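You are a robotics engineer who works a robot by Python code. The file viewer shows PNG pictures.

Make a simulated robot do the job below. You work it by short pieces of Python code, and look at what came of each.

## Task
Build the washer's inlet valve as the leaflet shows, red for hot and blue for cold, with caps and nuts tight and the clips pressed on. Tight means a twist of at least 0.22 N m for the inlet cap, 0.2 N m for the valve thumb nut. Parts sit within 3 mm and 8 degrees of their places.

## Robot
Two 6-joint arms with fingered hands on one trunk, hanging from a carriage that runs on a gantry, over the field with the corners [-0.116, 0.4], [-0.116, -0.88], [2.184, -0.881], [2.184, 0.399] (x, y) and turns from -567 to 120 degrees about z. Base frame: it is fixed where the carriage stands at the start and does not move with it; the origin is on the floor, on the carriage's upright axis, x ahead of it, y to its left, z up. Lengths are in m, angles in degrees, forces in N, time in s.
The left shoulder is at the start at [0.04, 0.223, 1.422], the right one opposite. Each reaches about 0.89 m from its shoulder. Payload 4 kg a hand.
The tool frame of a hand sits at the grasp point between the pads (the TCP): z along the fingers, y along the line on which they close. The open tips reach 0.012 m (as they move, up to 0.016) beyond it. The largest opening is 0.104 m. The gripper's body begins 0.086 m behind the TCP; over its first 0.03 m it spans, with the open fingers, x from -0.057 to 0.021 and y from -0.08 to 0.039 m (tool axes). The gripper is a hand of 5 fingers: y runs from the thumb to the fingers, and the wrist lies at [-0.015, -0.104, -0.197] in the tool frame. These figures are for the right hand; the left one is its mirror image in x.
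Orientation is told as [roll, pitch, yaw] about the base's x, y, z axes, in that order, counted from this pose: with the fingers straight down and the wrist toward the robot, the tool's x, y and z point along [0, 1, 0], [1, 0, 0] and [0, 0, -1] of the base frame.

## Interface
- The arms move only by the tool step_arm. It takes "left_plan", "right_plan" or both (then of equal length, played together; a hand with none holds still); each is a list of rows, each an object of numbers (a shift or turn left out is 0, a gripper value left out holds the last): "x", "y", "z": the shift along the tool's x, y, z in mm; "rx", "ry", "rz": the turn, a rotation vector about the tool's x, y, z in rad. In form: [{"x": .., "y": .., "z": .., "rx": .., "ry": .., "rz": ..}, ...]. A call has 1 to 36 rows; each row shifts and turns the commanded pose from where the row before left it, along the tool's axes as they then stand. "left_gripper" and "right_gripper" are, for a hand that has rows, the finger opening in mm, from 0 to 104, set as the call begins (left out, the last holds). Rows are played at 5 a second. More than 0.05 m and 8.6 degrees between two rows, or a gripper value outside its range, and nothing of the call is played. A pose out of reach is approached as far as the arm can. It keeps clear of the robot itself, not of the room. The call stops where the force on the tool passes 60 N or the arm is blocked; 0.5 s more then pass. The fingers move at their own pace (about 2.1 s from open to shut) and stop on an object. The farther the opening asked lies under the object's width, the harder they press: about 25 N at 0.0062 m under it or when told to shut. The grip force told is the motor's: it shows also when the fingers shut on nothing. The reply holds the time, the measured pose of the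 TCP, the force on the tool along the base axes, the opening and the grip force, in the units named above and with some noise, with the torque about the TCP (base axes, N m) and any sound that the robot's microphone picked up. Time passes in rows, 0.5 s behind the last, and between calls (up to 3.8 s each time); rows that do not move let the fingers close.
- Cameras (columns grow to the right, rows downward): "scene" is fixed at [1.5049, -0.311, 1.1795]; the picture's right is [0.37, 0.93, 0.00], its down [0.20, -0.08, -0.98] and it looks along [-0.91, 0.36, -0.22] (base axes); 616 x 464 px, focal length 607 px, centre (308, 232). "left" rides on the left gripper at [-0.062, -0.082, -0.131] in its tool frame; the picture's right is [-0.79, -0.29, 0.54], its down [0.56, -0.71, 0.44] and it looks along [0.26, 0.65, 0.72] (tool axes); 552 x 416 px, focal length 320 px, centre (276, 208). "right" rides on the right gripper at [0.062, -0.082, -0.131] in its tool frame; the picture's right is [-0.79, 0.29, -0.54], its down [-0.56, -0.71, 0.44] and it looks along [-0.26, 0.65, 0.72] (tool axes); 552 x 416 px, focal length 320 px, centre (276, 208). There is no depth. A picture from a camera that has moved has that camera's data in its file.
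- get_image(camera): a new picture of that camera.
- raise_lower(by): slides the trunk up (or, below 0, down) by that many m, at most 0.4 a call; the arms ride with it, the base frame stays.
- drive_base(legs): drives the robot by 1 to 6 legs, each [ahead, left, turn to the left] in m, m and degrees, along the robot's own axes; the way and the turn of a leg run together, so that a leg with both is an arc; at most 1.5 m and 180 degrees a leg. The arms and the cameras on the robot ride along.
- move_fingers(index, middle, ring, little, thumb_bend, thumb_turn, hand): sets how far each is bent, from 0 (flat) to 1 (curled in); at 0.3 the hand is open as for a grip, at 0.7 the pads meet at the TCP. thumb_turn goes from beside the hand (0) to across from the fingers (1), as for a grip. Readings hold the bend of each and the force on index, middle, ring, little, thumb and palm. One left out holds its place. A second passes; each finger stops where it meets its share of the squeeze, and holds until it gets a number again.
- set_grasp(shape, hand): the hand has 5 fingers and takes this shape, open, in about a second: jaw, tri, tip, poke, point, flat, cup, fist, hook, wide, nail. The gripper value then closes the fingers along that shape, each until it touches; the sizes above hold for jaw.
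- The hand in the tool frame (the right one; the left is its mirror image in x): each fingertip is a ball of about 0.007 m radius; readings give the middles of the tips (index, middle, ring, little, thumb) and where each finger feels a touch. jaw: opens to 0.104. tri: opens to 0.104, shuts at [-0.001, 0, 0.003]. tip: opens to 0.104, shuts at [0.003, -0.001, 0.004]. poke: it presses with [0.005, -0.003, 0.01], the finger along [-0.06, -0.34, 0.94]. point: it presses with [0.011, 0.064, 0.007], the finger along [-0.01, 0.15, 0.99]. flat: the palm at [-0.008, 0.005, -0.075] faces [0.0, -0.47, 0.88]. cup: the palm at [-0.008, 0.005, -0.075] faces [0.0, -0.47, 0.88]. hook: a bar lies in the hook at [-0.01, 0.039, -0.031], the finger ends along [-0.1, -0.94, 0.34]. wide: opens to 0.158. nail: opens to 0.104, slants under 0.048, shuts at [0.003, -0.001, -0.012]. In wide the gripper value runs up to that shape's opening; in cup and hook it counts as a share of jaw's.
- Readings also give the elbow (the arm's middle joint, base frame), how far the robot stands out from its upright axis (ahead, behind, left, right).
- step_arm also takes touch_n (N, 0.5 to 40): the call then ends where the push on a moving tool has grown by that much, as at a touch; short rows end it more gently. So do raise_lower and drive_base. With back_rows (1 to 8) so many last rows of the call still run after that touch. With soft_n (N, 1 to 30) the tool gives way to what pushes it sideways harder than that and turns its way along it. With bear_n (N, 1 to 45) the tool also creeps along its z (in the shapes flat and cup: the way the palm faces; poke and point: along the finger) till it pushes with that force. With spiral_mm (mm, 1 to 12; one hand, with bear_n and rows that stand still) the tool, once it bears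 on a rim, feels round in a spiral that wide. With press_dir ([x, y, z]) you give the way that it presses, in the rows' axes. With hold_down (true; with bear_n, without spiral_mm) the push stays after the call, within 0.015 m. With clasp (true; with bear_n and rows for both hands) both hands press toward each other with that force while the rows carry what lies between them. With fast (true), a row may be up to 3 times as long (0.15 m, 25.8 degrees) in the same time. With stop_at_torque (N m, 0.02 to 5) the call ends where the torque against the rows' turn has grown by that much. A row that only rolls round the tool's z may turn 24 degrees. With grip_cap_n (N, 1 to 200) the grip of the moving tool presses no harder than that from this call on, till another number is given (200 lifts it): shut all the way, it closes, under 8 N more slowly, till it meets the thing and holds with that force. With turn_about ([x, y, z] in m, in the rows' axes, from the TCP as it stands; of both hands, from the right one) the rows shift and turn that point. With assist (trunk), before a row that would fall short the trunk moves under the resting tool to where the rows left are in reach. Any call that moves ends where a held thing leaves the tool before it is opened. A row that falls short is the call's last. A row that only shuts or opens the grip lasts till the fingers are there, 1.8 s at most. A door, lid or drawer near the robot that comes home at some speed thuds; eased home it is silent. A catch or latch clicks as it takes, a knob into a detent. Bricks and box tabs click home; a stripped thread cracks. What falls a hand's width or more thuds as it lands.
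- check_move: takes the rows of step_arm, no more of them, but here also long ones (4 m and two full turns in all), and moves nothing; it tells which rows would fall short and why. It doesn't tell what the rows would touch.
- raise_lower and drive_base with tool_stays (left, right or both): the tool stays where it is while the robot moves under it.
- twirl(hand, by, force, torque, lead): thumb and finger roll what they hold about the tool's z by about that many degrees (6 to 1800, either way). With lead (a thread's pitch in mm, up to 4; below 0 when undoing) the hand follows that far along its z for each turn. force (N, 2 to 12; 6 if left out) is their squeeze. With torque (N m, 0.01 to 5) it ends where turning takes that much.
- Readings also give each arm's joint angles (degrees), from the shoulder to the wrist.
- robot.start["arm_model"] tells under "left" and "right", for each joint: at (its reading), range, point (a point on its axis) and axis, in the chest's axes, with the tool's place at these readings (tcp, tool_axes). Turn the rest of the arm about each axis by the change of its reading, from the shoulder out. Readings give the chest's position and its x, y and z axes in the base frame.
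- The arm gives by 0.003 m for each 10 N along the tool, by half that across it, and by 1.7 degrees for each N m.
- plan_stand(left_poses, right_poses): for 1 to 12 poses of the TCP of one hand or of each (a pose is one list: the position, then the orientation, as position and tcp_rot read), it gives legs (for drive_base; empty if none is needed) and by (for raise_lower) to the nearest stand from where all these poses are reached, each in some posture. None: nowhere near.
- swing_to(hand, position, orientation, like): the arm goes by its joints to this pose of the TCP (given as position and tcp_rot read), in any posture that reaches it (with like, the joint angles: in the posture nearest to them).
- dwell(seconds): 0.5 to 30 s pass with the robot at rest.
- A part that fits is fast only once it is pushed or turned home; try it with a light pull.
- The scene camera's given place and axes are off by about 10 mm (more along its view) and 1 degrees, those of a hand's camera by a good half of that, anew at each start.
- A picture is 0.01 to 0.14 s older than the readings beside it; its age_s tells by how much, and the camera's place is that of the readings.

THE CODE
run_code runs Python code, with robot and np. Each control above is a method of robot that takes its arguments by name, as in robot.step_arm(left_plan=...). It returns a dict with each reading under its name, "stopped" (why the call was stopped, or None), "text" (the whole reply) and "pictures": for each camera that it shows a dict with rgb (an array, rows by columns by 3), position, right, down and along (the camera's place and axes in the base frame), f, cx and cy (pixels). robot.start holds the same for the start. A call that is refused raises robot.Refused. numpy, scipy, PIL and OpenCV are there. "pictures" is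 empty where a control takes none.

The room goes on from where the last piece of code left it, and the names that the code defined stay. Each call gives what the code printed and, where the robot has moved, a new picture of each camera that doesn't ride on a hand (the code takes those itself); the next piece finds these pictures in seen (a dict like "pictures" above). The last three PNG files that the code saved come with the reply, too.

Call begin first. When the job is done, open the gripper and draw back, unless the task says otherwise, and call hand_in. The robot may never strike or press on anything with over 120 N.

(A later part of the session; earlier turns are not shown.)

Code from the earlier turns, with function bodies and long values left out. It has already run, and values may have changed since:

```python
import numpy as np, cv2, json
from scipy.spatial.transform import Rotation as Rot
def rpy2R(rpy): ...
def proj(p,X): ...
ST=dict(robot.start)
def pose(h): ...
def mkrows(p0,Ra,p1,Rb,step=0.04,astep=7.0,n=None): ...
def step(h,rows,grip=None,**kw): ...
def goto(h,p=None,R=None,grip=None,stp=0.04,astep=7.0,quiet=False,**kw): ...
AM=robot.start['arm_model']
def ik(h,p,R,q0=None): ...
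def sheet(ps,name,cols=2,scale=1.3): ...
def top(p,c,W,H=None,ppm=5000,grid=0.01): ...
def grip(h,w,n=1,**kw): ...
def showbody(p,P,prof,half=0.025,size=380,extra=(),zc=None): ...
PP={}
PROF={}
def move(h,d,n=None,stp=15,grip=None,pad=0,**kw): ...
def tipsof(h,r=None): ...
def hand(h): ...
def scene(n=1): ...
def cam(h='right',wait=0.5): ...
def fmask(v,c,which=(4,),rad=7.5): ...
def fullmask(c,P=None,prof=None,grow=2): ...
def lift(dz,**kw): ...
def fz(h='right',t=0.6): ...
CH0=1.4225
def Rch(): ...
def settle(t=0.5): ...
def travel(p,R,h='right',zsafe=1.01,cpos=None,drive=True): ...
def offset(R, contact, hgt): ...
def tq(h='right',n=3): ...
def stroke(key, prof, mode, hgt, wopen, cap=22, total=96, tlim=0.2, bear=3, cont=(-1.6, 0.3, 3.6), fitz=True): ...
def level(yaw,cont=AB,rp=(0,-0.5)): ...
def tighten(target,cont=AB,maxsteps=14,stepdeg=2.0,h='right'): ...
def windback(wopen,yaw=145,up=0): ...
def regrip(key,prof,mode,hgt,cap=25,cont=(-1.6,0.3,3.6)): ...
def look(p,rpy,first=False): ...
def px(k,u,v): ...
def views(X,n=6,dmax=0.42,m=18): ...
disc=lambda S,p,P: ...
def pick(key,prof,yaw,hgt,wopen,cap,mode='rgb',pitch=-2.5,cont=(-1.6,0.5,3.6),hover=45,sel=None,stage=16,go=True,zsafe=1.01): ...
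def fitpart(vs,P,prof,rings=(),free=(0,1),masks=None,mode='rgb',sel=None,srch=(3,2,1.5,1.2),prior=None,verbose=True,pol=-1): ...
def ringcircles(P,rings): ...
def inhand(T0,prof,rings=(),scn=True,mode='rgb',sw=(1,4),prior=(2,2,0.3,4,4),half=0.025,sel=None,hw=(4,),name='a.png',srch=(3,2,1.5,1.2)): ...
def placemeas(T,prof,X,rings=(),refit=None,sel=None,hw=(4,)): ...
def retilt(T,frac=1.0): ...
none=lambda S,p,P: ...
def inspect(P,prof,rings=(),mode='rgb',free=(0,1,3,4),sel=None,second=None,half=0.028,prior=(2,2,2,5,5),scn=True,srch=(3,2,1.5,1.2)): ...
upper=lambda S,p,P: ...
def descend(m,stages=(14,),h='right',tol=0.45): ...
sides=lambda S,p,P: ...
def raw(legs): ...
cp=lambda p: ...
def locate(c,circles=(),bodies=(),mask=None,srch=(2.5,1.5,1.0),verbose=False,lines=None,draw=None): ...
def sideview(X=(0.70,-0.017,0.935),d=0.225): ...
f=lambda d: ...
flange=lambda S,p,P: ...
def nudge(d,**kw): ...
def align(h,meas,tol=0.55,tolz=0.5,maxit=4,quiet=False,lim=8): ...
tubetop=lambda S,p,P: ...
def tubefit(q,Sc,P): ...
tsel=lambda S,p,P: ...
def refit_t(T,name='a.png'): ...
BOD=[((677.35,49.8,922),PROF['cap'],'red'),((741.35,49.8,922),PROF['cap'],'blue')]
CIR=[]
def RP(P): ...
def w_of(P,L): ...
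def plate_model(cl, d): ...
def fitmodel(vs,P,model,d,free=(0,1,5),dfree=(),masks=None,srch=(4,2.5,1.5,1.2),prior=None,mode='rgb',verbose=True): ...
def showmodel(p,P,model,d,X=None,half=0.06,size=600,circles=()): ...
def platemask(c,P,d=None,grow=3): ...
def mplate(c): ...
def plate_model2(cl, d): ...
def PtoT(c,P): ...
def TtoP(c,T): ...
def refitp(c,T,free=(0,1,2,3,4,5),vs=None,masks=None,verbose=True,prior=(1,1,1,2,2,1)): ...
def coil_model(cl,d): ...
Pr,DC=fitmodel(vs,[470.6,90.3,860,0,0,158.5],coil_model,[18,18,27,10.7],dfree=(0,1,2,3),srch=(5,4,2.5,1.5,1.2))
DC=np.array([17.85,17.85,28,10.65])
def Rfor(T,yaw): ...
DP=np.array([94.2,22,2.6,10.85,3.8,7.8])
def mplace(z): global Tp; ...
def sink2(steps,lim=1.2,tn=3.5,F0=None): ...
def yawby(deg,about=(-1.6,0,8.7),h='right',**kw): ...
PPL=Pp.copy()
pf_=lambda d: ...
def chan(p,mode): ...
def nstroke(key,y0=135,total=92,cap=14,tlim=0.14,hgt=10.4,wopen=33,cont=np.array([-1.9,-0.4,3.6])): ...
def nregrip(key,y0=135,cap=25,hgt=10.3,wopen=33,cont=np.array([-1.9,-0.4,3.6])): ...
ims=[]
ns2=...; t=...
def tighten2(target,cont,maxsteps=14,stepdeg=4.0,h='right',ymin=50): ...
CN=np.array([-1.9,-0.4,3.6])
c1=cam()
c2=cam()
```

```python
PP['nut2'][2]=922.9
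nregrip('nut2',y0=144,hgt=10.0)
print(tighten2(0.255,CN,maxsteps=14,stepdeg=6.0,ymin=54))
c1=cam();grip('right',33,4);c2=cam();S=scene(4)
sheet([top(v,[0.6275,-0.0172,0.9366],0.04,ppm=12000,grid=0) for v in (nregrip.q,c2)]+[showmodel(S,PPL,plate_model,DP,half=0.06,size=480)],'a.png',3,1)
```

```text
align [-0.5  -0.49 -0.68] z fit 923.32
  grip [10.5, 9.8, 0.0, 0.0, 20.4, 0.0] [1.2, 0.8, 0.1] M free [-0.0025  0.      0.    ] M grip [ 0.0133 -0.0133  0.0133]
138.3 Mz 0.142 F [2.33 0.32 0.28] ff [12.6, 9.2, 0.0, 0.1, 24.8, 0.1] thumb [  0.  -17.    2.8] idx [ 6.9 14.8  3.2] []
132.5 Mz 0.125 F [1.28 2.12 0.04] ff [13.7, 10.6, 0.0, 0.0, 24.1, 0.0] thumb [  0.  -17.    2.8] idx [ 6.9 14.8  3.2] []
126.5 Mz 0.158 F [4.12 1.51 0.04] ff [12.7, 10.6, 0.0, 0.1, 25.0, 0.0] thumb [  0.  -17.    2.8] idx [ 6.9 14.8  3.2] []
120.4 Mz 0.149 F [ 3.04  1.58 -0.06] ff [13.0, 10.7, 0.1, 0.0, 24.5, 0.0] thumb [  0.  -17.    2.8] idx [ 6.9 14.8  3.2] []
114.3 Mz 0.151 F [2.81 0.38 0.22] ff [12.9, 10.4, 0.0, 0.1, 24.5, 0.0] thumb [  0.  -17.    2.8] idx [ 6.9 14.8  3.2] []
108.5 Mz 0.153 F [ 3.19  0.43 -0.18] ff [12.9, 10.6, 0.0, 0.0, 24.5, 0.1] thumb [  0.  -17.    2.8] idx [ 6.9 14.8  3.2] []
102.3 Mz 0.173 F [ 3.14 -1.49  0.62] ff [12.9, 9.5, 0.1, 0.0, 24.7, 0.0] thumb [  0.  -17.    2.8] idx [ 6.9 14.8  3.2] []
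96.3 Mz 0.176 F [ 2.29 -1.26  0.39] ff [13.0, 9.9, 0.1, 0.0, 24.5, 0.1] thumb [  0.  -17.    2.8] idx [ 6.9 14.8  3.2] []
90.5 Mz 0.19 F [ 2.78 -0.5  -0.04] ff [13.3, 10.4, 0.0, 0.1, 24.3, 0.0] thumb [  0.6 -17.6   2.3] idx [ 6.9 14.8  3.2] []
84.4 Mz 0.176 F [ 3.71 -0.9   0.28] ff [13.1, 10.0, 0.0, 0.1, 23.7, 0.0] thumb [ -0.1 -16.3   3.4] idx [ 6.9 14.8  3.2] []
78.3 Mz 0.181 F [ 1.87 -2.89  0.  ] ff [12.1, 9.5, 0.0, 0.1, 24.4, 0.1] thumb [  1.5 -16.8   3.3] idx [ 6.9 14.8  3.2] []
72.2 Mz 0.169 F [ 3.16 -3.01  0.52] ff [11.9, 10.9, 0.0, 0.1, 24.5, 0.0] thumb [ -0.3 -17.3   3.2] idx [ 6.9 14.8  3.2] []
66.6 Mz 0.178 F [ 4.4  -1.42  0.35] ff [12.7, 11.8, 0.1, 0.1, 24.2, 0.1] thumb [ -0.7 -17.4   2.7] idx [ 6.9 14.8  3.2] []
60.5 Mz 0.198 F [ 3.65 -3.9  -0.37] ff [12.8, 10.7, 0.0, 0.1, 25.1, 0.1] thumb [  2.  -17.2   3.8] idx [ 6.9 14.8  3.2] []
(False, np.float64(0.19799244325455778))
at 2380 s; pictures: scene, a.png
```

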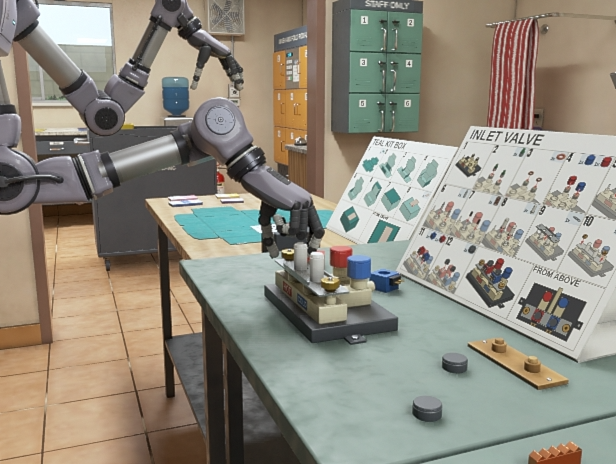

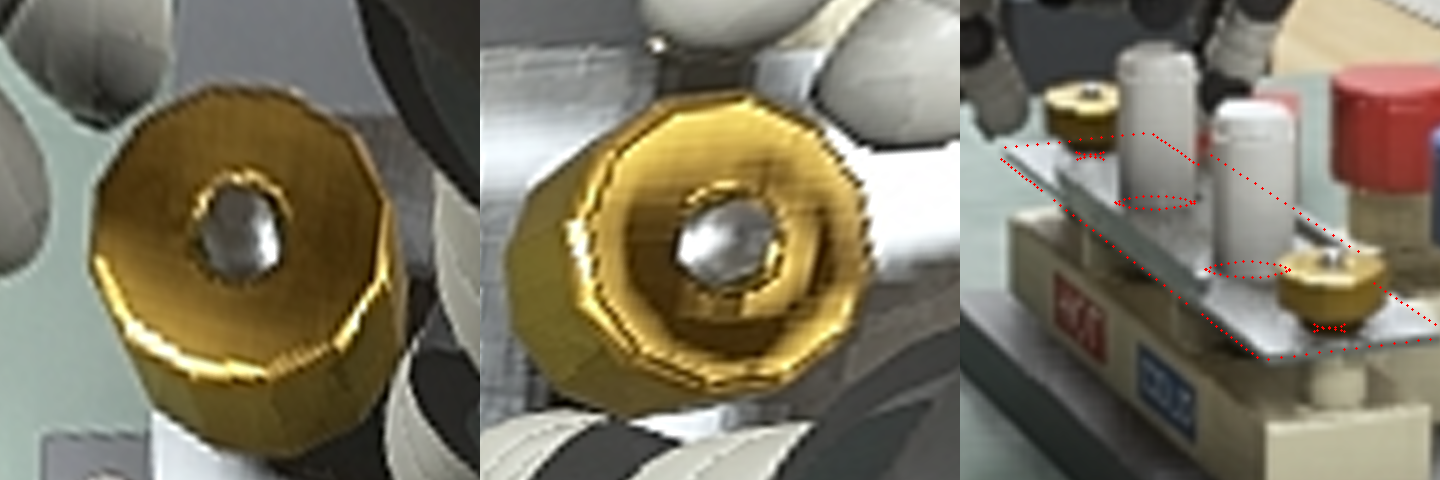

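```python
PP['nut2'][2]=922.6
for i in range(2):
    nregrip('nut2',y0=144,hgt=10.0)
    t,mx=tighten2(0.262,CN,maxsteps=12,stepdeg=6.0,ymin=54);print(t,mx)
    grip('right',33,4);c2=cam()
    if t or mx>0.25: break
S=scene(4)
sheet([top(v,[0.6275,-0.0172,0.9364],0.04,ppm=12000,grid=0) for v in (nregrip.q,c2)]+[showmodel(S,PPL,plate_model,DP,half=0.06,size=480)],'a.png',3,1)
```

```text
align [-0.25 -0.23  0.62] z fit 923.1
  grip [8.5, 7.7, 0.0, 0.0, 15.3, 0.1] [-1.3, 0.9, 0.1] M free [0.0025 0.0075 0.0025] M grip [-0.0033  0.0367 -0.0233]
137.5 Mz 0.007 F [-0.65 -2.91  0.58] ff [11.8, 10.7, 0.0, 0.0, 21.7, 0.0] thumb [ -1.4 -18.    1.7] idx [ 6.9 12.6  4.2] []
131.9 Mz 0.113 F [-2.06 -3.31  0.78] ff [11.7, 11.8, 0.0, 0.1, 21.7, 0.0] thumb [ -0.6 -17.    2.4] idx [ 7.4 12.   3.7] []
125.9 Mz 0.171 F [-4.15 -2.86  0.49] ff [12.0, 13.0, 0.1, 0.1, 21.9, 0.1] thumb [ -1.7 -16.    2.3] idx [ 7.4 12.   3.7] []
119.9 Mz 0.19 F [-3.78 -3.19 -0.01] ff [12.3, 11.4, 0.0, 0.1, 21.2, 0.1] thumb [ -0.5 -17.    1.4] idx [ 7.1 11.7  3.3] []
113.8 Mz 0.176 F [-4.18 -2.23 -0.74] ff [11.6, 13.0, 0.0, 0.0, 22.3, 0.0] thumb [ -0.5 -17.    1.4] idx [ 6.6 10.7  3.7] []
108.4 Mz 0.204 F [-3.44 -2.69  0.25] ff [11.2, 12.9, 0.0, 0.0, 22.3, 0.0] thumb [  0.1 -16.9   2.6] idx [ 6.6 10.7  3.7] []
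102.0 Mz 0.19 F [-4.42 -1.86  0.1 ] ff [10.2, 12.9, 0.1, 0.0, 21.7, 0.1] thumb [  0.1 -16.9   2.6] idx [ 6.6 10.7  3.7] []
95.9 Mz 0.229 F [-5.15 -0.88 -0.19] ff [12.2, 12.9, 0.1, 0.1, 21.8, 0.0] thumb [  0.5 -17.    2.6] idx [ 6.6 10.7  3.7] []
90.0 Mz 0.229 F [-5.04 -0.31  0.24] ff [11.8, 13.2, 0.1, 0.1, 21.9, 0.0] thumb [  0.5 -17.    2.6] idx [ 6.6 10.7  3.7] []
84.0 Mz 0.24 F [-4.85  1.39 -0.41] ff [11.9, 13.8, 0.0, 0.1, 21.3, 0.1] thumb [  0.5 -17.    2.6] idx [ 6.6 10.7  3.7] []
78.1 Mz 0.245 F [-5.39  1.19  0.01] ff [11.5, 14.6, 0.0, 0.1, 22.1, 0.1] thumb [ -1.1 -16.9   1.9] idx [ 6.6 10.7  3.7] []
72.2 Mz 0.237 F [-5.12  2.47 -0.05] ff [11.9, 14.3, 0.0, 0.0, 21.7, 0.0] thumb [ -0.6 -16.9   1.9] idx [ 6.6 10.7  3.7] []
False 0.244954344740003
align [-0.12 -0.28 -0.47] z fit 923.06
  grip [9.2, 7.9, 0.0, 0.0, 16.3, 0.0] [-1.1, -0.1, -0.1] M free [ 0.0075 -0.0225 -0.005 ] M grip [0.0167 0.01   0.03  ]
137.2 Mz 0.033 F [-2.15 -1.51  0.63] ff [12.1, 12.2, 0.1, 0.0, 21.8, 0.0] thumb [  1.4 -18.2   3.2] idx [ 6.9 12.9  4.5] []
131.3 Mz 0.075 F [-2.98 -2.47  0.95] ff [12.7, 13.6, 0.0, 0.0, 23.5, 0.0] thumb [ -1.1 -18.1   3. ] idx [ 7.3 12.4  3.9] []
125.4 Mz 0.17 F [-3.8  -3.74  1.23] ff [11.6, 13.1, 0.0, 0.1, 22.6, 0.0] thumb [  0.4 -16.9   2.7] idx [ 6.3 11.4  3.3] []
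119.6 Mz 0.251 F [-5.2  -4.28  1.83] ff [10.9, 14.7, 0.0, 0.0, 23.5, 0.1] thumb [ -0.1 -18.1   2.8] idx [ 6.3 11.4  3.3] []
113.7 Mz 0.251 F [-5.12 -3.53  1.41] ff [11.1, 14.8, 0.0, 0.1, 22.7, 0.0] thumb [ -0.3 -17.7   2.9] idx [ 6.1 11.   4.2] []
107.5 Mz 0.249 F [-5.47 -3.46  1.34] ff [11.0, 14.4, 0.0, 0.1, 23.4, 0.1] thumb [ -0.3 -17.7   2.9] idx [ 6.1 11.   4.2] []
101.5 Mz 0.263 F [-4.88 -1.58 -0.14] ff [10.7, 14.8, 0.1, 0.0, 22.4, 0.0] thumb [  0.7 -18.3   3.9] idx [ 6.1 11.   4.2] []
True 0.26284859310206105
at 2448 s; pictures: scene, a.png
```

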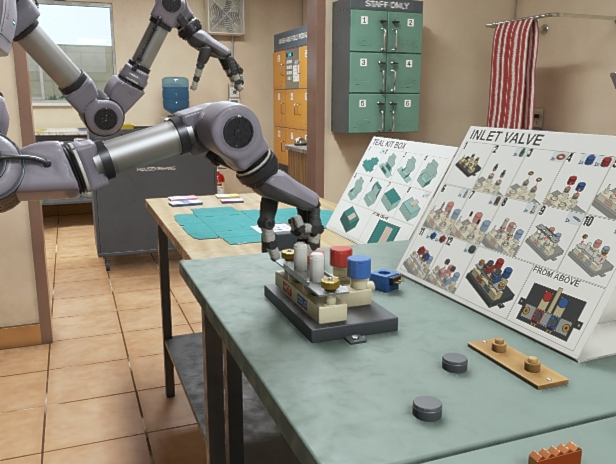

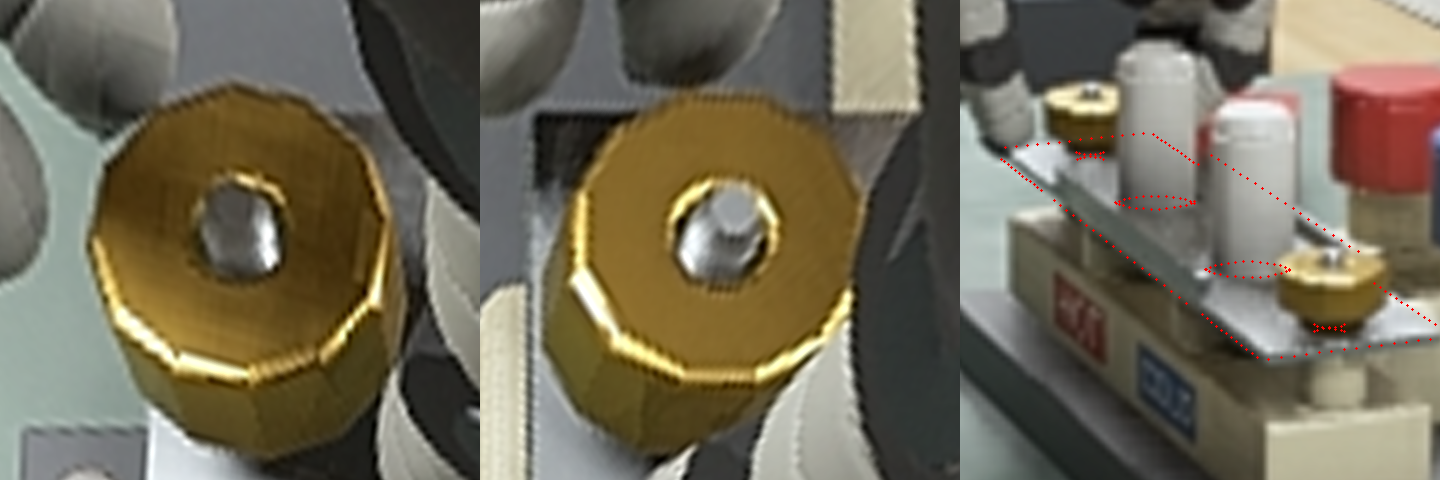

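```python
PP['nut2'][2]=922.5
nregrip('nut2',y0=144,hgt=9.7)
t,mx=tighten2(0.285,CN,maxsteps=10,stepdeg=6.0,ymin=54);print(t,mx)
grip('right',33,4);c2=cam();qa=nregrip.q
lift(50,touch_n=4)
PP['nut1']=np.array([791.4,-17.25,922.4,0,0])
Rg=rpy2R([0,-1.0,135]);offn=offset(Rg,CN,10.0)
travel((PP['nut1'][:3]-Rg@offn+[0,0,22])/1000,Rg,zsafe=1.01,cpos=(0.48,-0.35))
c=cam();q=locate(c,CIR,BOD,mask=platemask(c,PPL),verbose=True)
sheet([top(v,[0.6275,-0.0172,0.9364],0.04,ppm=12000,grid=0) for v in (qa,c2)]+[showbody(q,PP['nut1'],PROF['nut'],0.03,480)],'a.png',3,1)
```

```text
align [ 0.04 -0.15 -0.61] z fit 923.06
  grip [8.1, 9.5, 0.0, 0.1, 16.0, 0.1] [0.5, 0.9, 0.4] M free [ 0.0125  0.0125 -0.005 ] M grip [0.01 0.   0.  ]
137.8 Mz 0.114 F [-0.09 -2.57  0.25] ff [14.4, 10.9, 0.0, 0.0, 24.5, 0.0] thumb [ -0.5 -16.6   3.8] idx [ 7.3 15.2  3.5] []
131.6 Mz 0.171 F [ 1.59  0.14 -0.36] ff [13.4, 9.9, 0.0, 0.1, 24.4, 0.1] thumb [ -0.9 -17.    2.8] idx [ 6.9 14.7  4.7] []
125.9 Mz 0.269 F [3.99 0.6  0.19] ff [13.9, 8.7, 0.0, 0.0, 26.0, 0.0] thumb [ -1.2 -15.9   2.8] idx [ 7.6 15.4  3.6] []
119.8 Mz 0.293 F [5.19 0.14 0.18] ff [13.4, 9.1, 0.1, 0.0, 26.2, 0.1] thumb [ -0.1 -17.4   2.8] idx [ 7.6 15.4  3.6] []
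True 0.29303012998876193
right t 2479.6 p [0.7902, -0.0184, 0.9595] rot [0.0, -1.1, 135.0] F [-0.2, -0.1, -0.2] w 0.0347 g 0.1 stop None
  q [5.1, 29.8, 0.0, 100.3, 55.0, -74.4, -40.2] chest [0.4396, -0.4986, 1.4253]
corr [-0.61 -0.24 -0.06] rot [-0.011  0.007  0.011] edges 131 med 0.12 leaf 54
at 2480 s; pictures: scene, a.png
```

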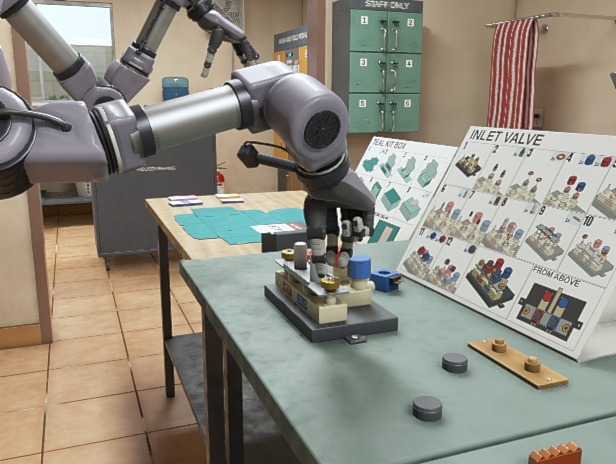

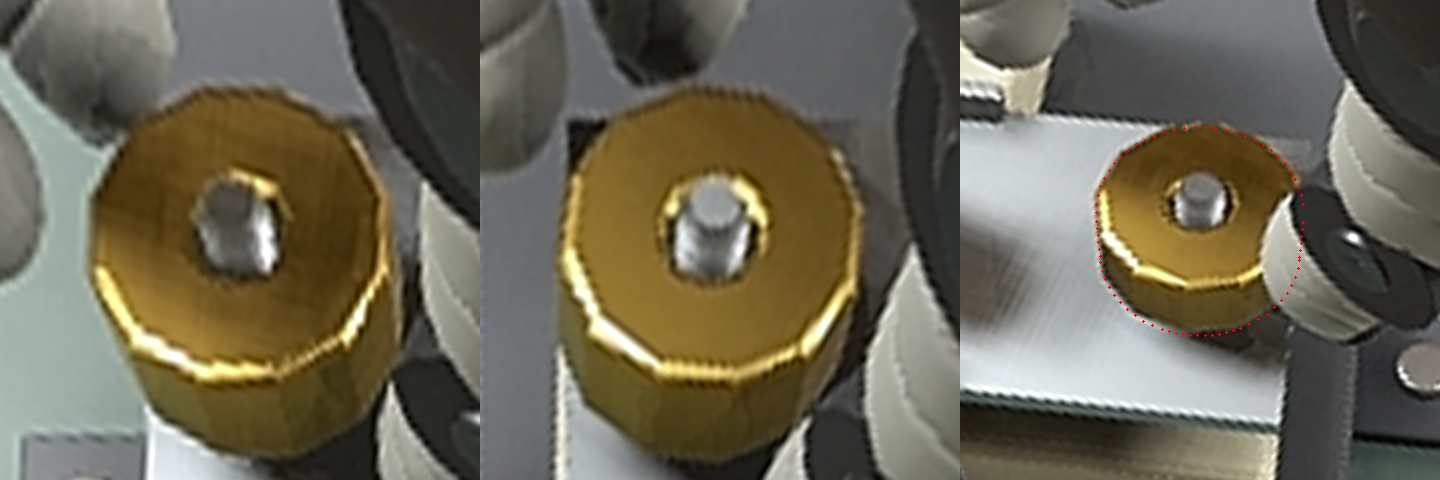

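```python
lift(-14,touch_n=4)
nregrip('nut1',y0=135,hgt=9.8)
t,mx=tighten2(0.28,CN,maxsteps=11,stepdeg=5.0,ymin=50);print(t,mx)
grip('right',33,4);level(135,cont=CN,rp=(0,-1));c2=cam();q2=locate(c2,CIR,BOD,mask=platemask(c2,PPL))
sheet([top(v,[0.7914,-0.01725,0.9362],0.04,ppm=12000,grid=0) for v in (nregrip.q,q2)],'a.png',3,1)
```

```text
align [-0.47  0.24  0.3 ] z fit 922.91
  grip [11.7, 13.0, 0.0, 0.0, 22.9, 0.0] [-1.6, -0.6, -0.2] M free [ 0.015   0.005  -0.0125] M grip [ 0.0033  0.0033 -0.08  ]
130.0 Mz 0.01 F [-3.64 -1.86  0.12] ff [11.9, 14.3, 0.0, 0.0, 23.3, 0.0] thumb [ -1.6 -16.6   2.5] idx [ 6.4 14.2  3.5] []
125.0 Mz 0.122 F [-4.22 -1.47  1.02] ff [11.8, 13.0, 0.0, 0.0, 20.9, 0.0] thumb [  0.5 -17.5   2.2] idx [ 6.3 13.1  3.8] []
120.4 Mz 0.223 F [-6.63 -2.4   0.96] ff [12.3, 13.7, 0.0, 0.0, 21.3, 0.0] thumb [  0.1 -16.9   2. ] idx [ 7.6 11.9  4.2] []
115.7 Mz 0.254 F [-6.56 -0.52  0.06] ff [11.4, 15.8, 0.0, 0.0, 21.5, 0.1] thumb [ -0.2 -16.9   2. ] idx [ 8.  12.1  3. ] []
110.5 Mz 0.351 F [-8.06 -1.9  -0.07] ff [13.2, 15.9, 0.0, 0.1, 23.0, 0.0] thumb [  0.  -17.1   3.3] idx [ 5.9 10.6  3. ] []
True 0.35064438752492155
at 2507 s; pictures: scene, a.png
```

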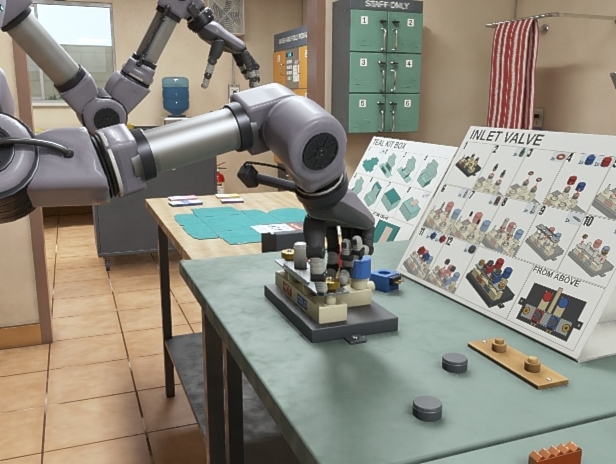

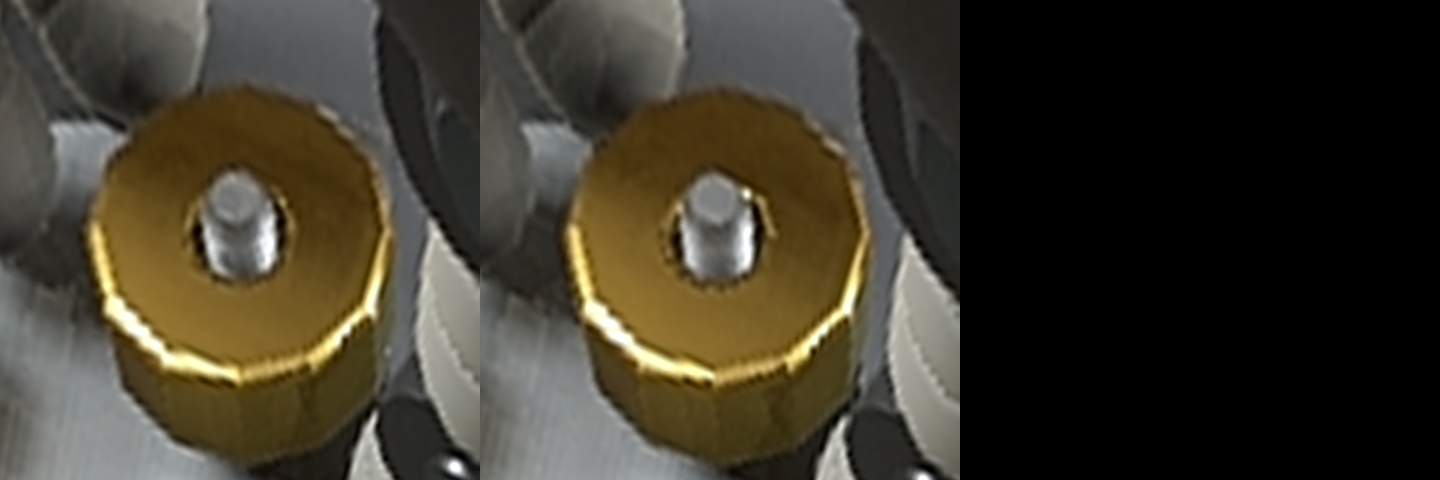

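```python
grip('right',36,2);lift(55,touch_n=4)
Rg=rpy2R([0,0,90]);travel([0.60,-0.05,1.03],Rg,zsafe=1.03,cpos=(0.48,-0.35))
def chk(cp,yaw,z=0.95):
    p0,Ra=pose('right');ch=np.array(ST['chest position']);p=ch+Rch()@np.r_[cp,0];p[2]=z
    rows=mkrows(p0,Ra,p,rpy2R([0,0,yaw]),0.04,7.0)
    r=robot.check_move(right_plan=rows);return r['text']
for cp,yaw in [((0.48,-0.35),0),((0.40,-0.5),0),((0.35,-0.6),0),((0.3,-0.55),0),((0.48,-0.35),180),((0.42,-0.15),180),((0.45,-0.05),180)]:
    print(cp,yaw,chk(cp,yaw)[:420].replace('\n',' | '))
```

```text
right t 2519.3 p [0.5992, -0.0504, 1.0297] rot [0.1, -0.1, 89.9] F [0.9, 0.4, 0.0] w 0.0364 g 0.0 stop None
  q [2.2, 20.0, 0.0, 117.3, 16.4, -81.2, 9.2] chest [0.2511, -0.5276, 1.4252]
(0.48, -0.35) 0 every row is in reach | right fingertips at the last pose, as now bent (base frame): [[0.627, -0.04, 0.947], [0.627, -0.058, 0.947], [0.595, -0.074, 1.007], [0.592, -0.09, 1.013], [0.576, -0.048, 0.948]]
(0.4, -0.5) 0 every row is in reach | right fingertips at the last pose, as now bent (base frame): [[0.777, -0.12, 0.947], [0.777, -0.138, 0.947], [0.745, -0.154, 1.007], [0.742, -0.17, 1.013], [0.726, -0.128, 0.948]]
(0.35, -0.6) 0 every row is in reach | right fingertips at the last pose, as now bent (base frame): [[0.877, -0.17, 0.947], [0.877, -0.188, 0.947], [0.845, -0.204, 1.007], [0.842, -0.22, 1.013], [0.826, -0.178, 0.948]]
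(0.3, -0.55) 0 every row is in reach | right fingertips at the last pose, as now bent (base frame): [[0.827, -0.22, 0.947], [0.827, -0.238, 0.947], [0.795, -0.254, 1.007], [0.792, -0.27, 1.013], [0.776, -0.228, 0.948]]
(0.48, -0.35) 180 every row is in reach | right fingertips at the last pose, as now bent (base frame): [[0.577, -0.056, 0.947], [0.577, -0.038, 0.947], [0.609, -0.022, 1.007], [0.612, -0.006, 1.013], [0.628, -0.048, 0.948]]
(0.42, -0.15) 180 every row is in reach | right fingertips at the last pose, as now bent (base frame): [[0.378, -0.116, 0.947], [0.378, -0.098, 0.947], [0.409, -0.082, 1.007], [0.412, -0.066, 1.013], [0.429, -0.108, 0.948]]
(0.45, -0.05) 180 right hand would fall short: row 11, 12, 13 (row 11: the arm would meet the robot's body; short by 0.016 m and 5.0 degrees; another posture of the arm reaches the last pose; with assist the robot looks for a place from which the rows are in reach) | right fingertips at the last pose, as now bent (base frame): [[0.277, -0.086, 0.946], [0.277, -0.068, 0.946], [0.309, -0.052, 1.006], [0.312, -0.036, 1.012], [0.328, -0.078
at 2519 s; pictures: scene
```

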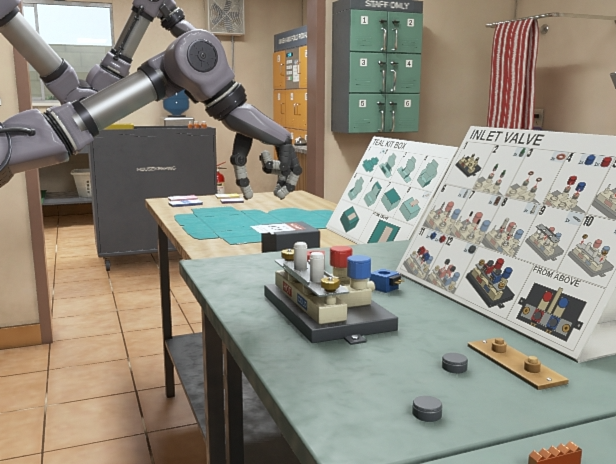

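```python
def chain(h,q):
    m=AM[h];Rt=np.eye(3);t=np.zeros(3);out=[]
    for i in range(7):
        pt=Rt@np.array(m['point'][i])+t;out.append(pt)
        ax=np.array(m['axis'][i],float)
        if not ax.any(): continue
        Ri=Rot.from_rotvec(ax/np.linalg.norm(ax)*np.radians(q[i]-m['at'][i])).as_matrix();p_=np.array(m['point'][i])
        t=Rt@(p_-Ri@p_)+t;Rt=Rt@Ri
    return np.array(out)
for cp in[(0.48,-0.35),(0.42,-0.48),(0.45,-0.25)]:
  for tgt in(0,180):
    for z in (0.95,1.02):
      q=np.array(ST['right_joint angles'])
      for yaw in np.linspace(90,tgt,7):
        q,e=ik('right',np.r_[cp,z-1.4225],rpy2R([0,0,yaw-89.5]),q)
      C=chain('right',q);print(cp,tgt,z,np.round(q),round(e,3),'elbow',np.round(C[3]+[0,0,1.4225],2),'wrist',np.round(C[5]+[0,0,1.4225],2))
```

```text
(0.48, -0.35) 0 0.95 [ 15.  -4.   0.  83. -41. -96.  85.] 0.0 elbow [ 0.16 -0.2   1.1 ] wrist [ 0.46 -0.25  1.15]
(0.48, -0.35) 0 1.02 [  18.   -4.    0.   91.  -43. -105.   78.] 0.0 elbow [ 0.18 -0.2   1.11] wrist [ 0.46 -0.25  1.22]
(0.48, -0.35) 180 0.95 [  22.   25.    0.   79.   62. -103.  -86.] 0.0 elbow [ 0.19 -0.37  1.14] wrist [ 0.5  -0.45  1.15]
(0.48, -0.35) 180 1.02 [  23.   29.    0.   90.   69. -108.  -76.] 0.0 elbow [ 0.19 -0.39  1.16] wrist [ 0.5  -0.45  1.22]
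(0.42, -0.48) 0 0.95 [  5.  17.   0.  93. -20. -96.  86.] 0.0 elbow [ 0.1  -0.32  1.1 ] wrist [ 0.4  -0.38  1.15]
(0.42, -0.48) 0 1.02 [   8.   20.    0.  102.  -18. -108.   81.] 0.0 elbow [ 0.11 -0.34  1.11] wrist [ 0.4  -0.38  1.22]
(0.42, -0.48) 180 0.95 [  17.   42.    0.   73.   77. -100.  -97.] 0.0 elbow [ 0.14 -0.45  1.19] wrist [ 0.44 -0.58  1.15]
(0.42, -0.48) 180 1.02 [  16.   49.    0.   83.   86. -102.  -88.] 0.0 elbow [ 0.13 -0.48  1.21] wrist [ 0.44 -0.58  1.22]
(0.45, -0.25) 0 0.95 [ 10. -19.   0.  86. -56. -95.  87.] 0.0 elbow [ 0.13 -0.11  1.11] wrist [ 0.43 -0.15  1.15]
(0.45, -0.25) 0 1.02 [  13.  -21.    0.   94.  -59. -102.   78.] 0.0 elbow [ 0.14 -0.1   1.12] wrist [ 0.43 -0.15  1.22]
(0.45, -0.25) 180 0.95 [  14.   14.    0.   96.   53. -105.  -77.] 0.0 elbow [ 0.15 -0.31  1.11] wrist [ 0.47 -0.35  1.15]
(0.45, -0.25) 180 1.02 [  16.   17.    0.  106.   60. -112.  -66.] 0.0 elbow [ 0.16 -0.32  1.12] wrist [ 0.47 -0.35  1.22]
at 2519 s; pictures: none, as the robot has not moved
```

```python
def coil_model2(cl,d):
    L,t=coil_model(cl,d[:4]);s=np.array([1,d[4],1.]);return L*s,t*s
def mcoil(c):
    P=fitmodel([c],mcoil.P,coil_model,DC,masks=[fullmask(c)],srch=(4,3,2,1.5),verbose=True);mcoil.P=P;mcoil.c=c
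    return P[:3]-(c['pf']*1000+c['Rf']@offc)
grip('right',48,3)
Rg=rpy2R([0,-1.0,Pr[5]-90]);offc=offset(Rg,(-1.5,-0.3,3.6),20.5)
travel((Pr[:3]-Rg@offc+[0,0,50])/1000,Rg,zsafe=1.03,cpos=(0.48,-0.35))
mcoil.P=Pr.copy();c=cam();print(mcoil(c))
sheet([c['rgb'],showmodel(c,mcoil.P,coil_model,DC,X=np.r_[Pr[:2],875]/1000,half=0.045,size=552)],'a.png',2,1.3)
```

```text
right t 2526.7 p [0.4691, 0.0893, 0.9355] rot [-0.2, -1.0, 67.0] F [-1.2, 0.7, -0.1] w 0.0473 g 0.0 stop None
  q [0.0, 6.6, 0.0, 101.4, -9.4, -66.9, 26.0] chest [0.1209, -0.3917, 1.4236]
pose [470.57  89.34 860.     0.     0.   157.41]  n 95 med 0.12
[  0.4617   1.0246 -51.5696]
at 2527 s; pictures: scene, a.png
```

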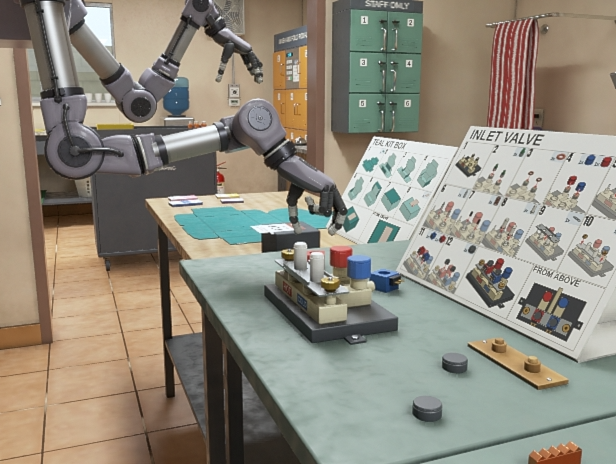

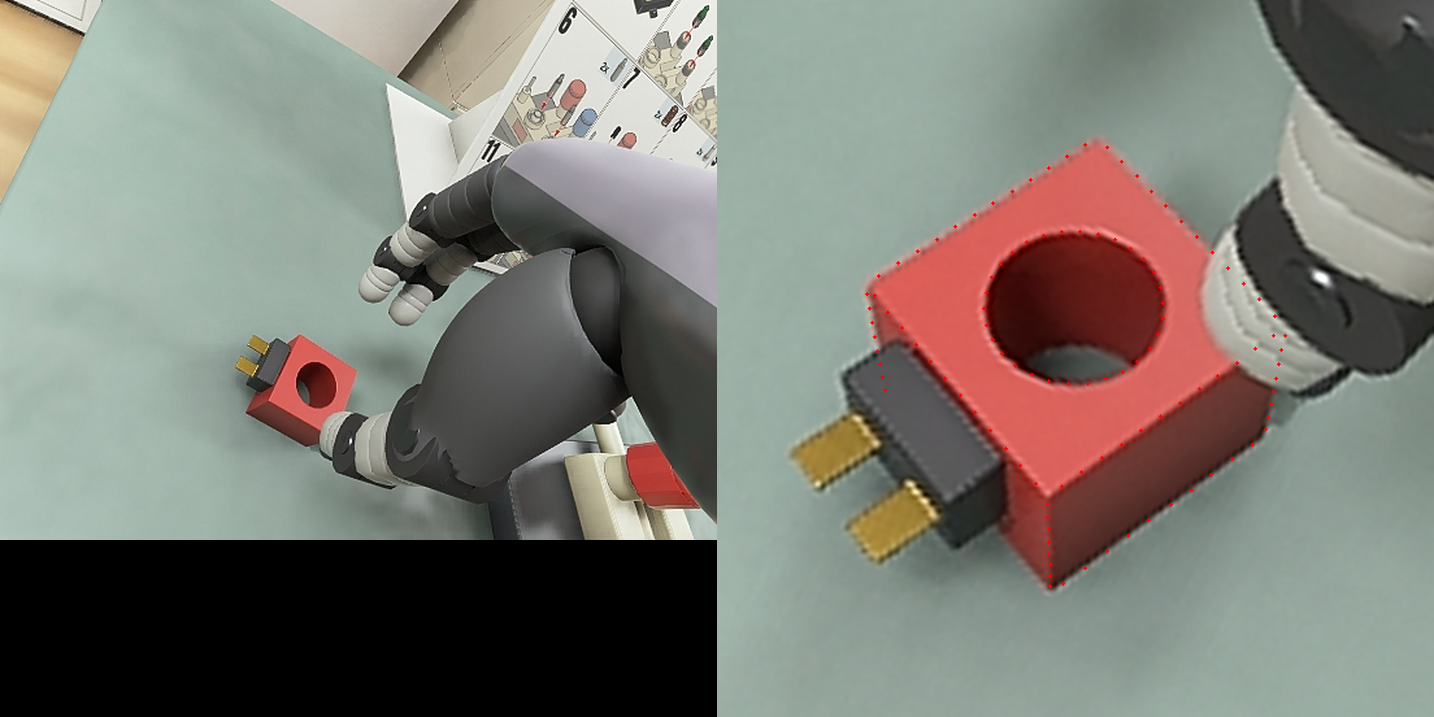

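```python
c,e=descend(mcoil,(16,));hand('right');Tc0=PtoT(mcoil.c,mcoil.P)
grip('right',0,7,grip_cap_n=10);hand('right')
F0=fz('right');move('right',[0,0,8],stp=2);lift(20);hand('right');print(fz('right'))
def refitc(c,T,extra=(),prior=(1,1,0.4,2,2,2),verbose=True,d=None):
    vs=[c]+[v for v in extra];ms=[fullmask(c)]+[fmask(v,c,(0,1,4)) for v in extra]
    P,d=fitmodel(vs,TtoP(c,T),coil_model2,np.r_[DC,0.95] if d is None else d,free=(0,1,2,3,4,5),dfree=(4,),masks=ms,srch=(3,2,1.5),prior=prior,verbose=verbose)
    return PtoT(c,P),P,d
c=cam();Tc,P,dC=refitc(c,Tc0);print(Tc0[0],Tc[0])
sheet([showmodel(c,P,coil_model2,dC,X=(P[:3]+[0,0,14])/1000,half=0.04,size=700)],'a.png',1,1)
```

```text
pose [470.58  89.36 860.     0.     0.   157.43]  n 95 med 0.12
  stage [  0.48   0.99 -51.57]
pose [470.77  89.89 860.     0.     0.   157.18]  n 92 med 0.12
  err [  0.42   0.96 -15.77]
pose [469.86  89.1  860.     0.     0.   157.35]  n 70 med 0.12
  err [ 0.28 -0.15  0.21]
right w 0.0473 g 0.0 ff [0.1, 0.1, 0.0, 0.0, 0.0, 0.1] tips [[8.1, 31.3, 3.9], [-10.5, 30.8, 4.0], [0.4, -32.4, 3.5]] F [0.6, 0.3, 0.1] stop None []
right w 0.0326 g 9.6 ff [3.4, 5.2, 0.1, 0.0, 8.5, 0.1] tips [[7.7, 22.4, 2.8], [-9.3, 22.5, 4.1], [0.7, -23.8, 2.5]] F [0.0, 0.4, 1.1] stop None ['right_touch: [[0.0087, 0.0165, 0.0037], [-0.0103, 0.0175, 0.0035], -, -, [0.0003, -0.0189, 0.0026]]']
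right w 0.033 g 9.7 ff [3.3, 5.7, 0.0, 0.0, 9.2, 0.0] tips [[6.8, 22.2, 3.1], [-10.5, 21.2, 3.6], [0.7, -23.8, 2.5]] F [-0.8, -1.0, -0.6] stop None ['right_touch: [[0.0079, 0.0173, 0.0025], [-0.0102, 0.017, 0.0031], -, -, [-0.0003, -0.0196, 0.0033]]']
[ 0.01 -0.09 -1.06]
pose [471.03  89.19 889.27   0.77  -1.51 157.18] dims [17.85 17.85 28.   10.65  0.99] n 54 med 0.16
[-1.8142 -0.6807 23.886 ] [-2.6348 -1.1806 23.8865]
at 2539 s; pictures: scene, a.png
```

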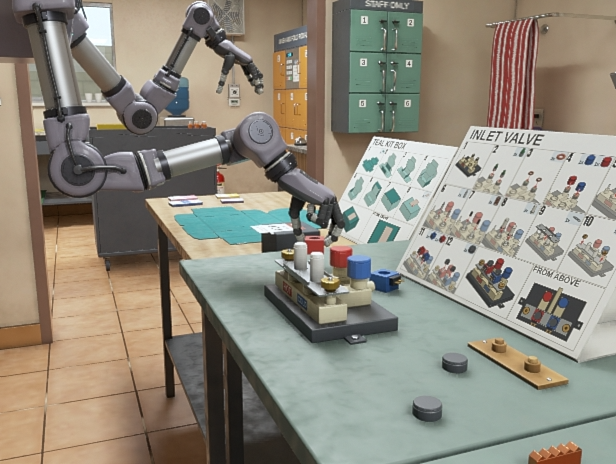

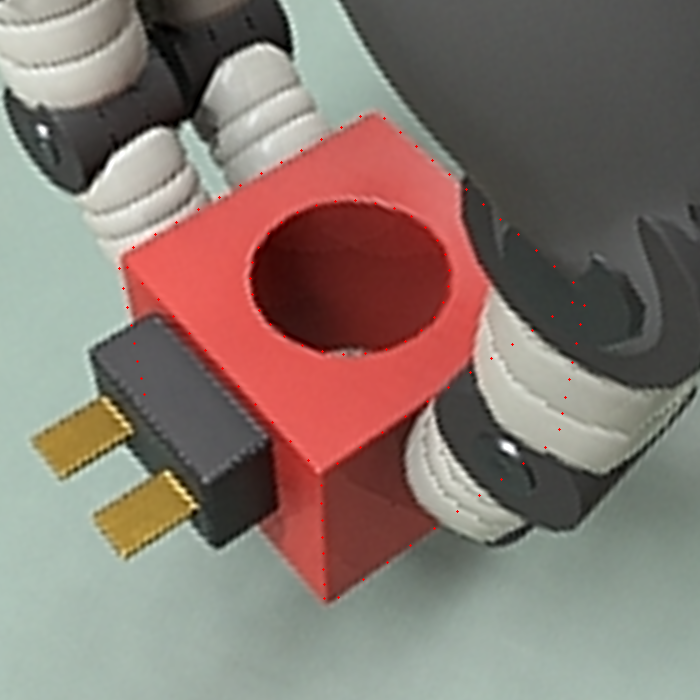

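```python
def carry(T,yaw,Xbase,zup=992,cpos=(0.48,-0.35),zrel=0.955):
    # arm to its usual place, trunk up for height, turn, then drive
    settle();p,R=pose('right');ch=np.array(ST['chest position']);dzt=ch[2]-CH0
    ztcp=zup/1000+T[0][2]/1000
    p1=ch+Rch()@np.r_[cpos,0];p1[2]=zrel+dzt
    if p1[2]>p[2]: goto('right',[p[0],p[1],p1[2]],R,quiet=True,stp=0.008)
    settle();lift((ztcp-pose('right')[0][2])*1000);settle()
    p1[2]=ztcp;Rw=Rfor(T,yaw);r=goto('right',p1,Rw,astep=4.0)
    if 'short' in r['text']: print([l for l in r['text'].split('\n') if 'short' in l])
    settle();p,R=pose('right');d=np.array(Xbase)-(p*1000+R@T[0]);r=nudge(d);print(r['stopped'],ST['right_joint angles'],ST['chest position']);hand('right')
TH=np.array([677.4,-17.2]);TC=np.array([741.5,-17.4])
carry(Tc,-90,np.r_[TH,990])
def cmask(c,P):
    m=platemask(c,PPL);L=np.array([[x,y,z] for x in(-18,38) for y in(-18,18) for z in(0,28)])
    k=np.zeros_like(m);cv2.fillPoly(k,[cv2.convexHull(proj(c,w_of(P,L)).astype(np.int32))],255);m[cv2.dilate(k,np.ones((7,7),np.uint8))>0]=0;return m
c=cam();q=locate(c,CIR,BOD,mask=cmask(c,TtoP(c,Tc)),verbose=True,draw='b.png');S=scene(4)
Tc,P,dC=refitc(q,Tc)
sheet([showmodel(q,P,coil_model2,dC,X=(P[:3]+[0,0,5])/1000,half=0.05,size=700),showmodel(S,P,coil_model2,dC,X=(P[:3]+[0,0,0])/1000,half=0.05,size=700)],'a.png',2,1)
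```

```text
right t 2549.7 p [0.4715, 0.0876, 1.0179] rot [1.1, 0.0, 179.8] F [0.7, 1.1, 0.0] w 0.0332 g 10.2 stop None
None [22.6, 24.9, 0.0, 79.3, 61.6, -103.7, -85.0] [0.3222, -0.4933, 1.4869]
right w 0.0314 g 9.9 ff [2.9, 5.5, 0.1, 0.0, 8.6, 0.0] tips [[6.8, 22.2, 3.1], [-10.7, 21.3, 2.7], [0.4, -25.0, 2.7]] F [-0.9, 0.8, -1.1] stop None ['right_touch: [[0.0084, 0.0175, 0.0029], [-0.01, 0.0156, 0.0028], -, -, [0.0002, -0.0193, 0.0028]]']
corr [-0.28  0.3  -0.15] rot [ 0.013  0.03  -0.037] edges 63 med 0.14 leaf 17
pose [673.79 -12.42 993.16  -0.24  -0.01 -90.71] dims [17.85 17.85 28.   10.65  0.99] n 56 med 0.18
at 2553 s; pictures: scene, b.png, a.png
```

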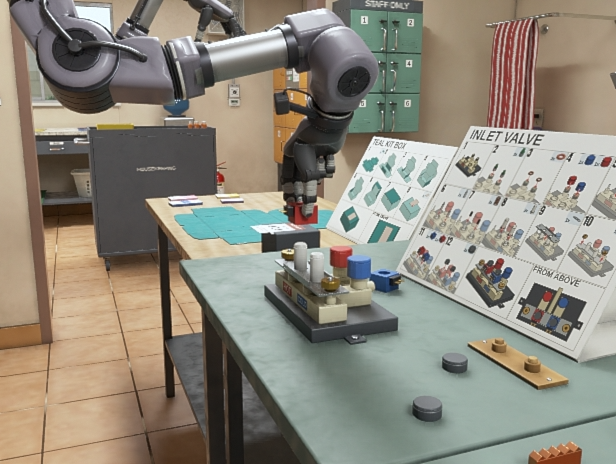

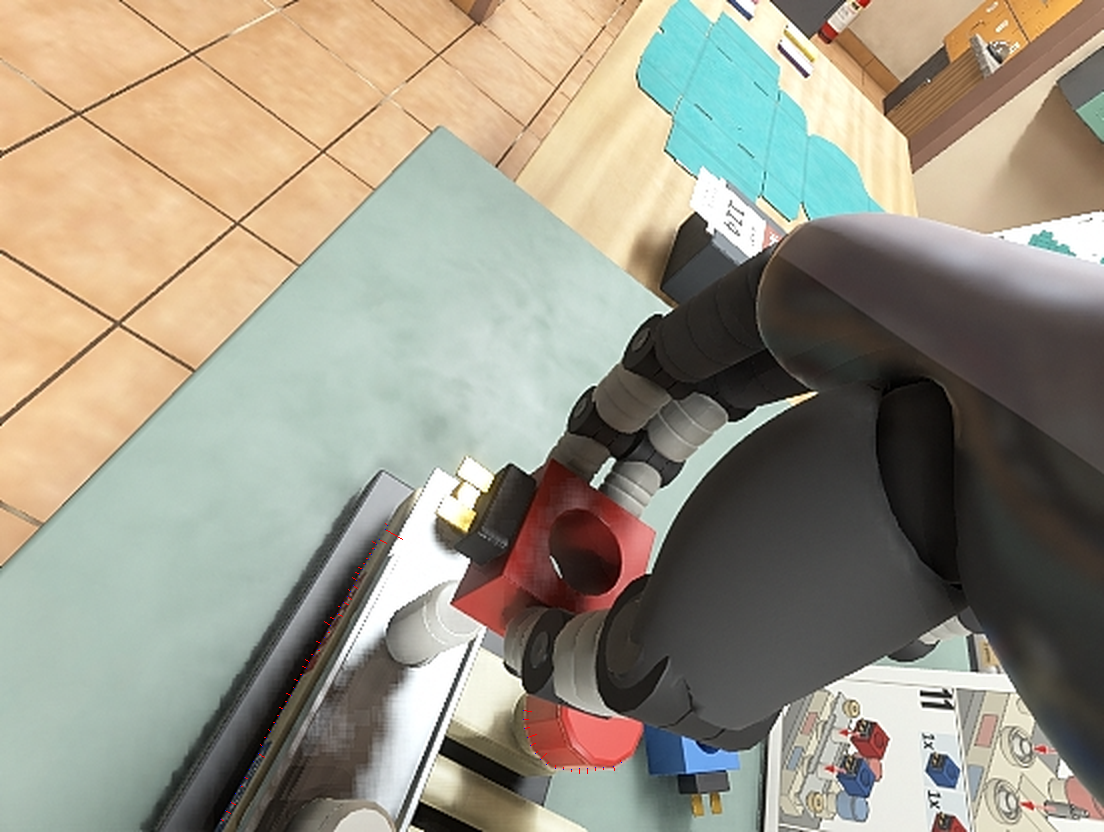

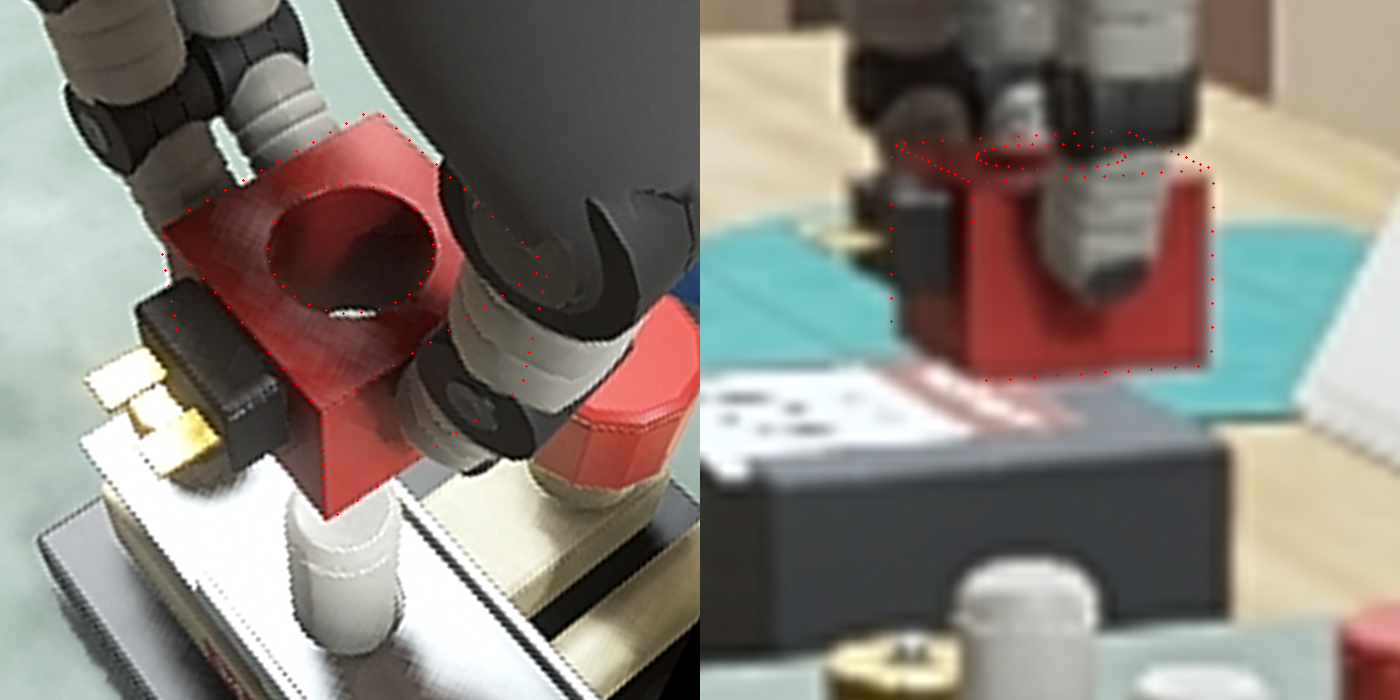

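```python
ptube=[(0,30,10.1)]
def sidesel(S,p,P): return (S[:,2]>0.1)&(S[:,2]<0.95)
Pt=fitpart([q,S],np.r_[TH,923,0,0],ptube,masks=[None,None],sel=sidesel,srch=(2,1.5,1.2))
Pt2=fitpart([S],np.r_[TC,923,0,0],ptube,free=(1,),sel=sidesel,srch=(2,1.5,1.2))
def mcplace(X):
    def f(c):
        global Tc,dC
        q=locate(c,CIR,BOD,mask=cmask(c,TtoP(c,Tc)));Tc,P,dC=refitc(q,Tc,verbose=False,prior=(0.7,0.7,0.2,1,1,1),d=dC);f.q,f.P=q,P
        print('   P',np.round(P,2),np.round(Tc[0],2),np.round(q['corr'],2))
        return np.array(X,float)-P[:3]
    return f
m=mcplace([*TH,964.5]);e=m(c);nudge(e);lift(e[2]+6);c,e=align('right',m,tol=0.5,tolz=0.7)
q,P=m.q,m.P;S=scene(4);_,P2,_=refitc(q,Tc,extra=[S],d=dC)
tc=[(*TH/1000,0.923,0.0101),(*TH/1000,0.9585,0.0101)]
sheet([showmodel(q,P,coil_model2,dC,X=(P[:3]+[0,0,5])/1000,half=0.045,size=700,circles=tc),showmodel(S,P,coil_model2,dC,X=(P[:3]+[0,0,0])/1000,half=0.045,size=700,circles=tc)],'a.png',2,1)
```

```text
pose [677.61 -16.99 923.     0.     0.  ] n 52 med 0.28
pose [741.5  -16.43 923.     0.     0.  ] n 22 med 0.09
   P [673.81 -12.46 993.14  -0.34  -0.07 -90.78] [-2.27 -1.51 23.99] [-0.28  0.3  -0.15]
   P [676.81 -16.96 970.32   0.58  -0.35 -90.83] [-2.47 -1.48 23.97] [0.05 0.35 0.22]
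  err [ 0.59 -0.24 -5.82]
   P [677.86 -16.99 964.89   0.49  -0.08 -90.77] [-2.41 -1.42 23.96] [-0.15 -0.11 -0.21]
  err [-0.46 -0.21 -0.39]
pose [677.54 -16.92 964.62   0.43   0.44 -91.02] dims [17.85 17.85 28.   10.65  1.01] n 88 med 0.23
at 2557 s; pictures: scene, a.png
```

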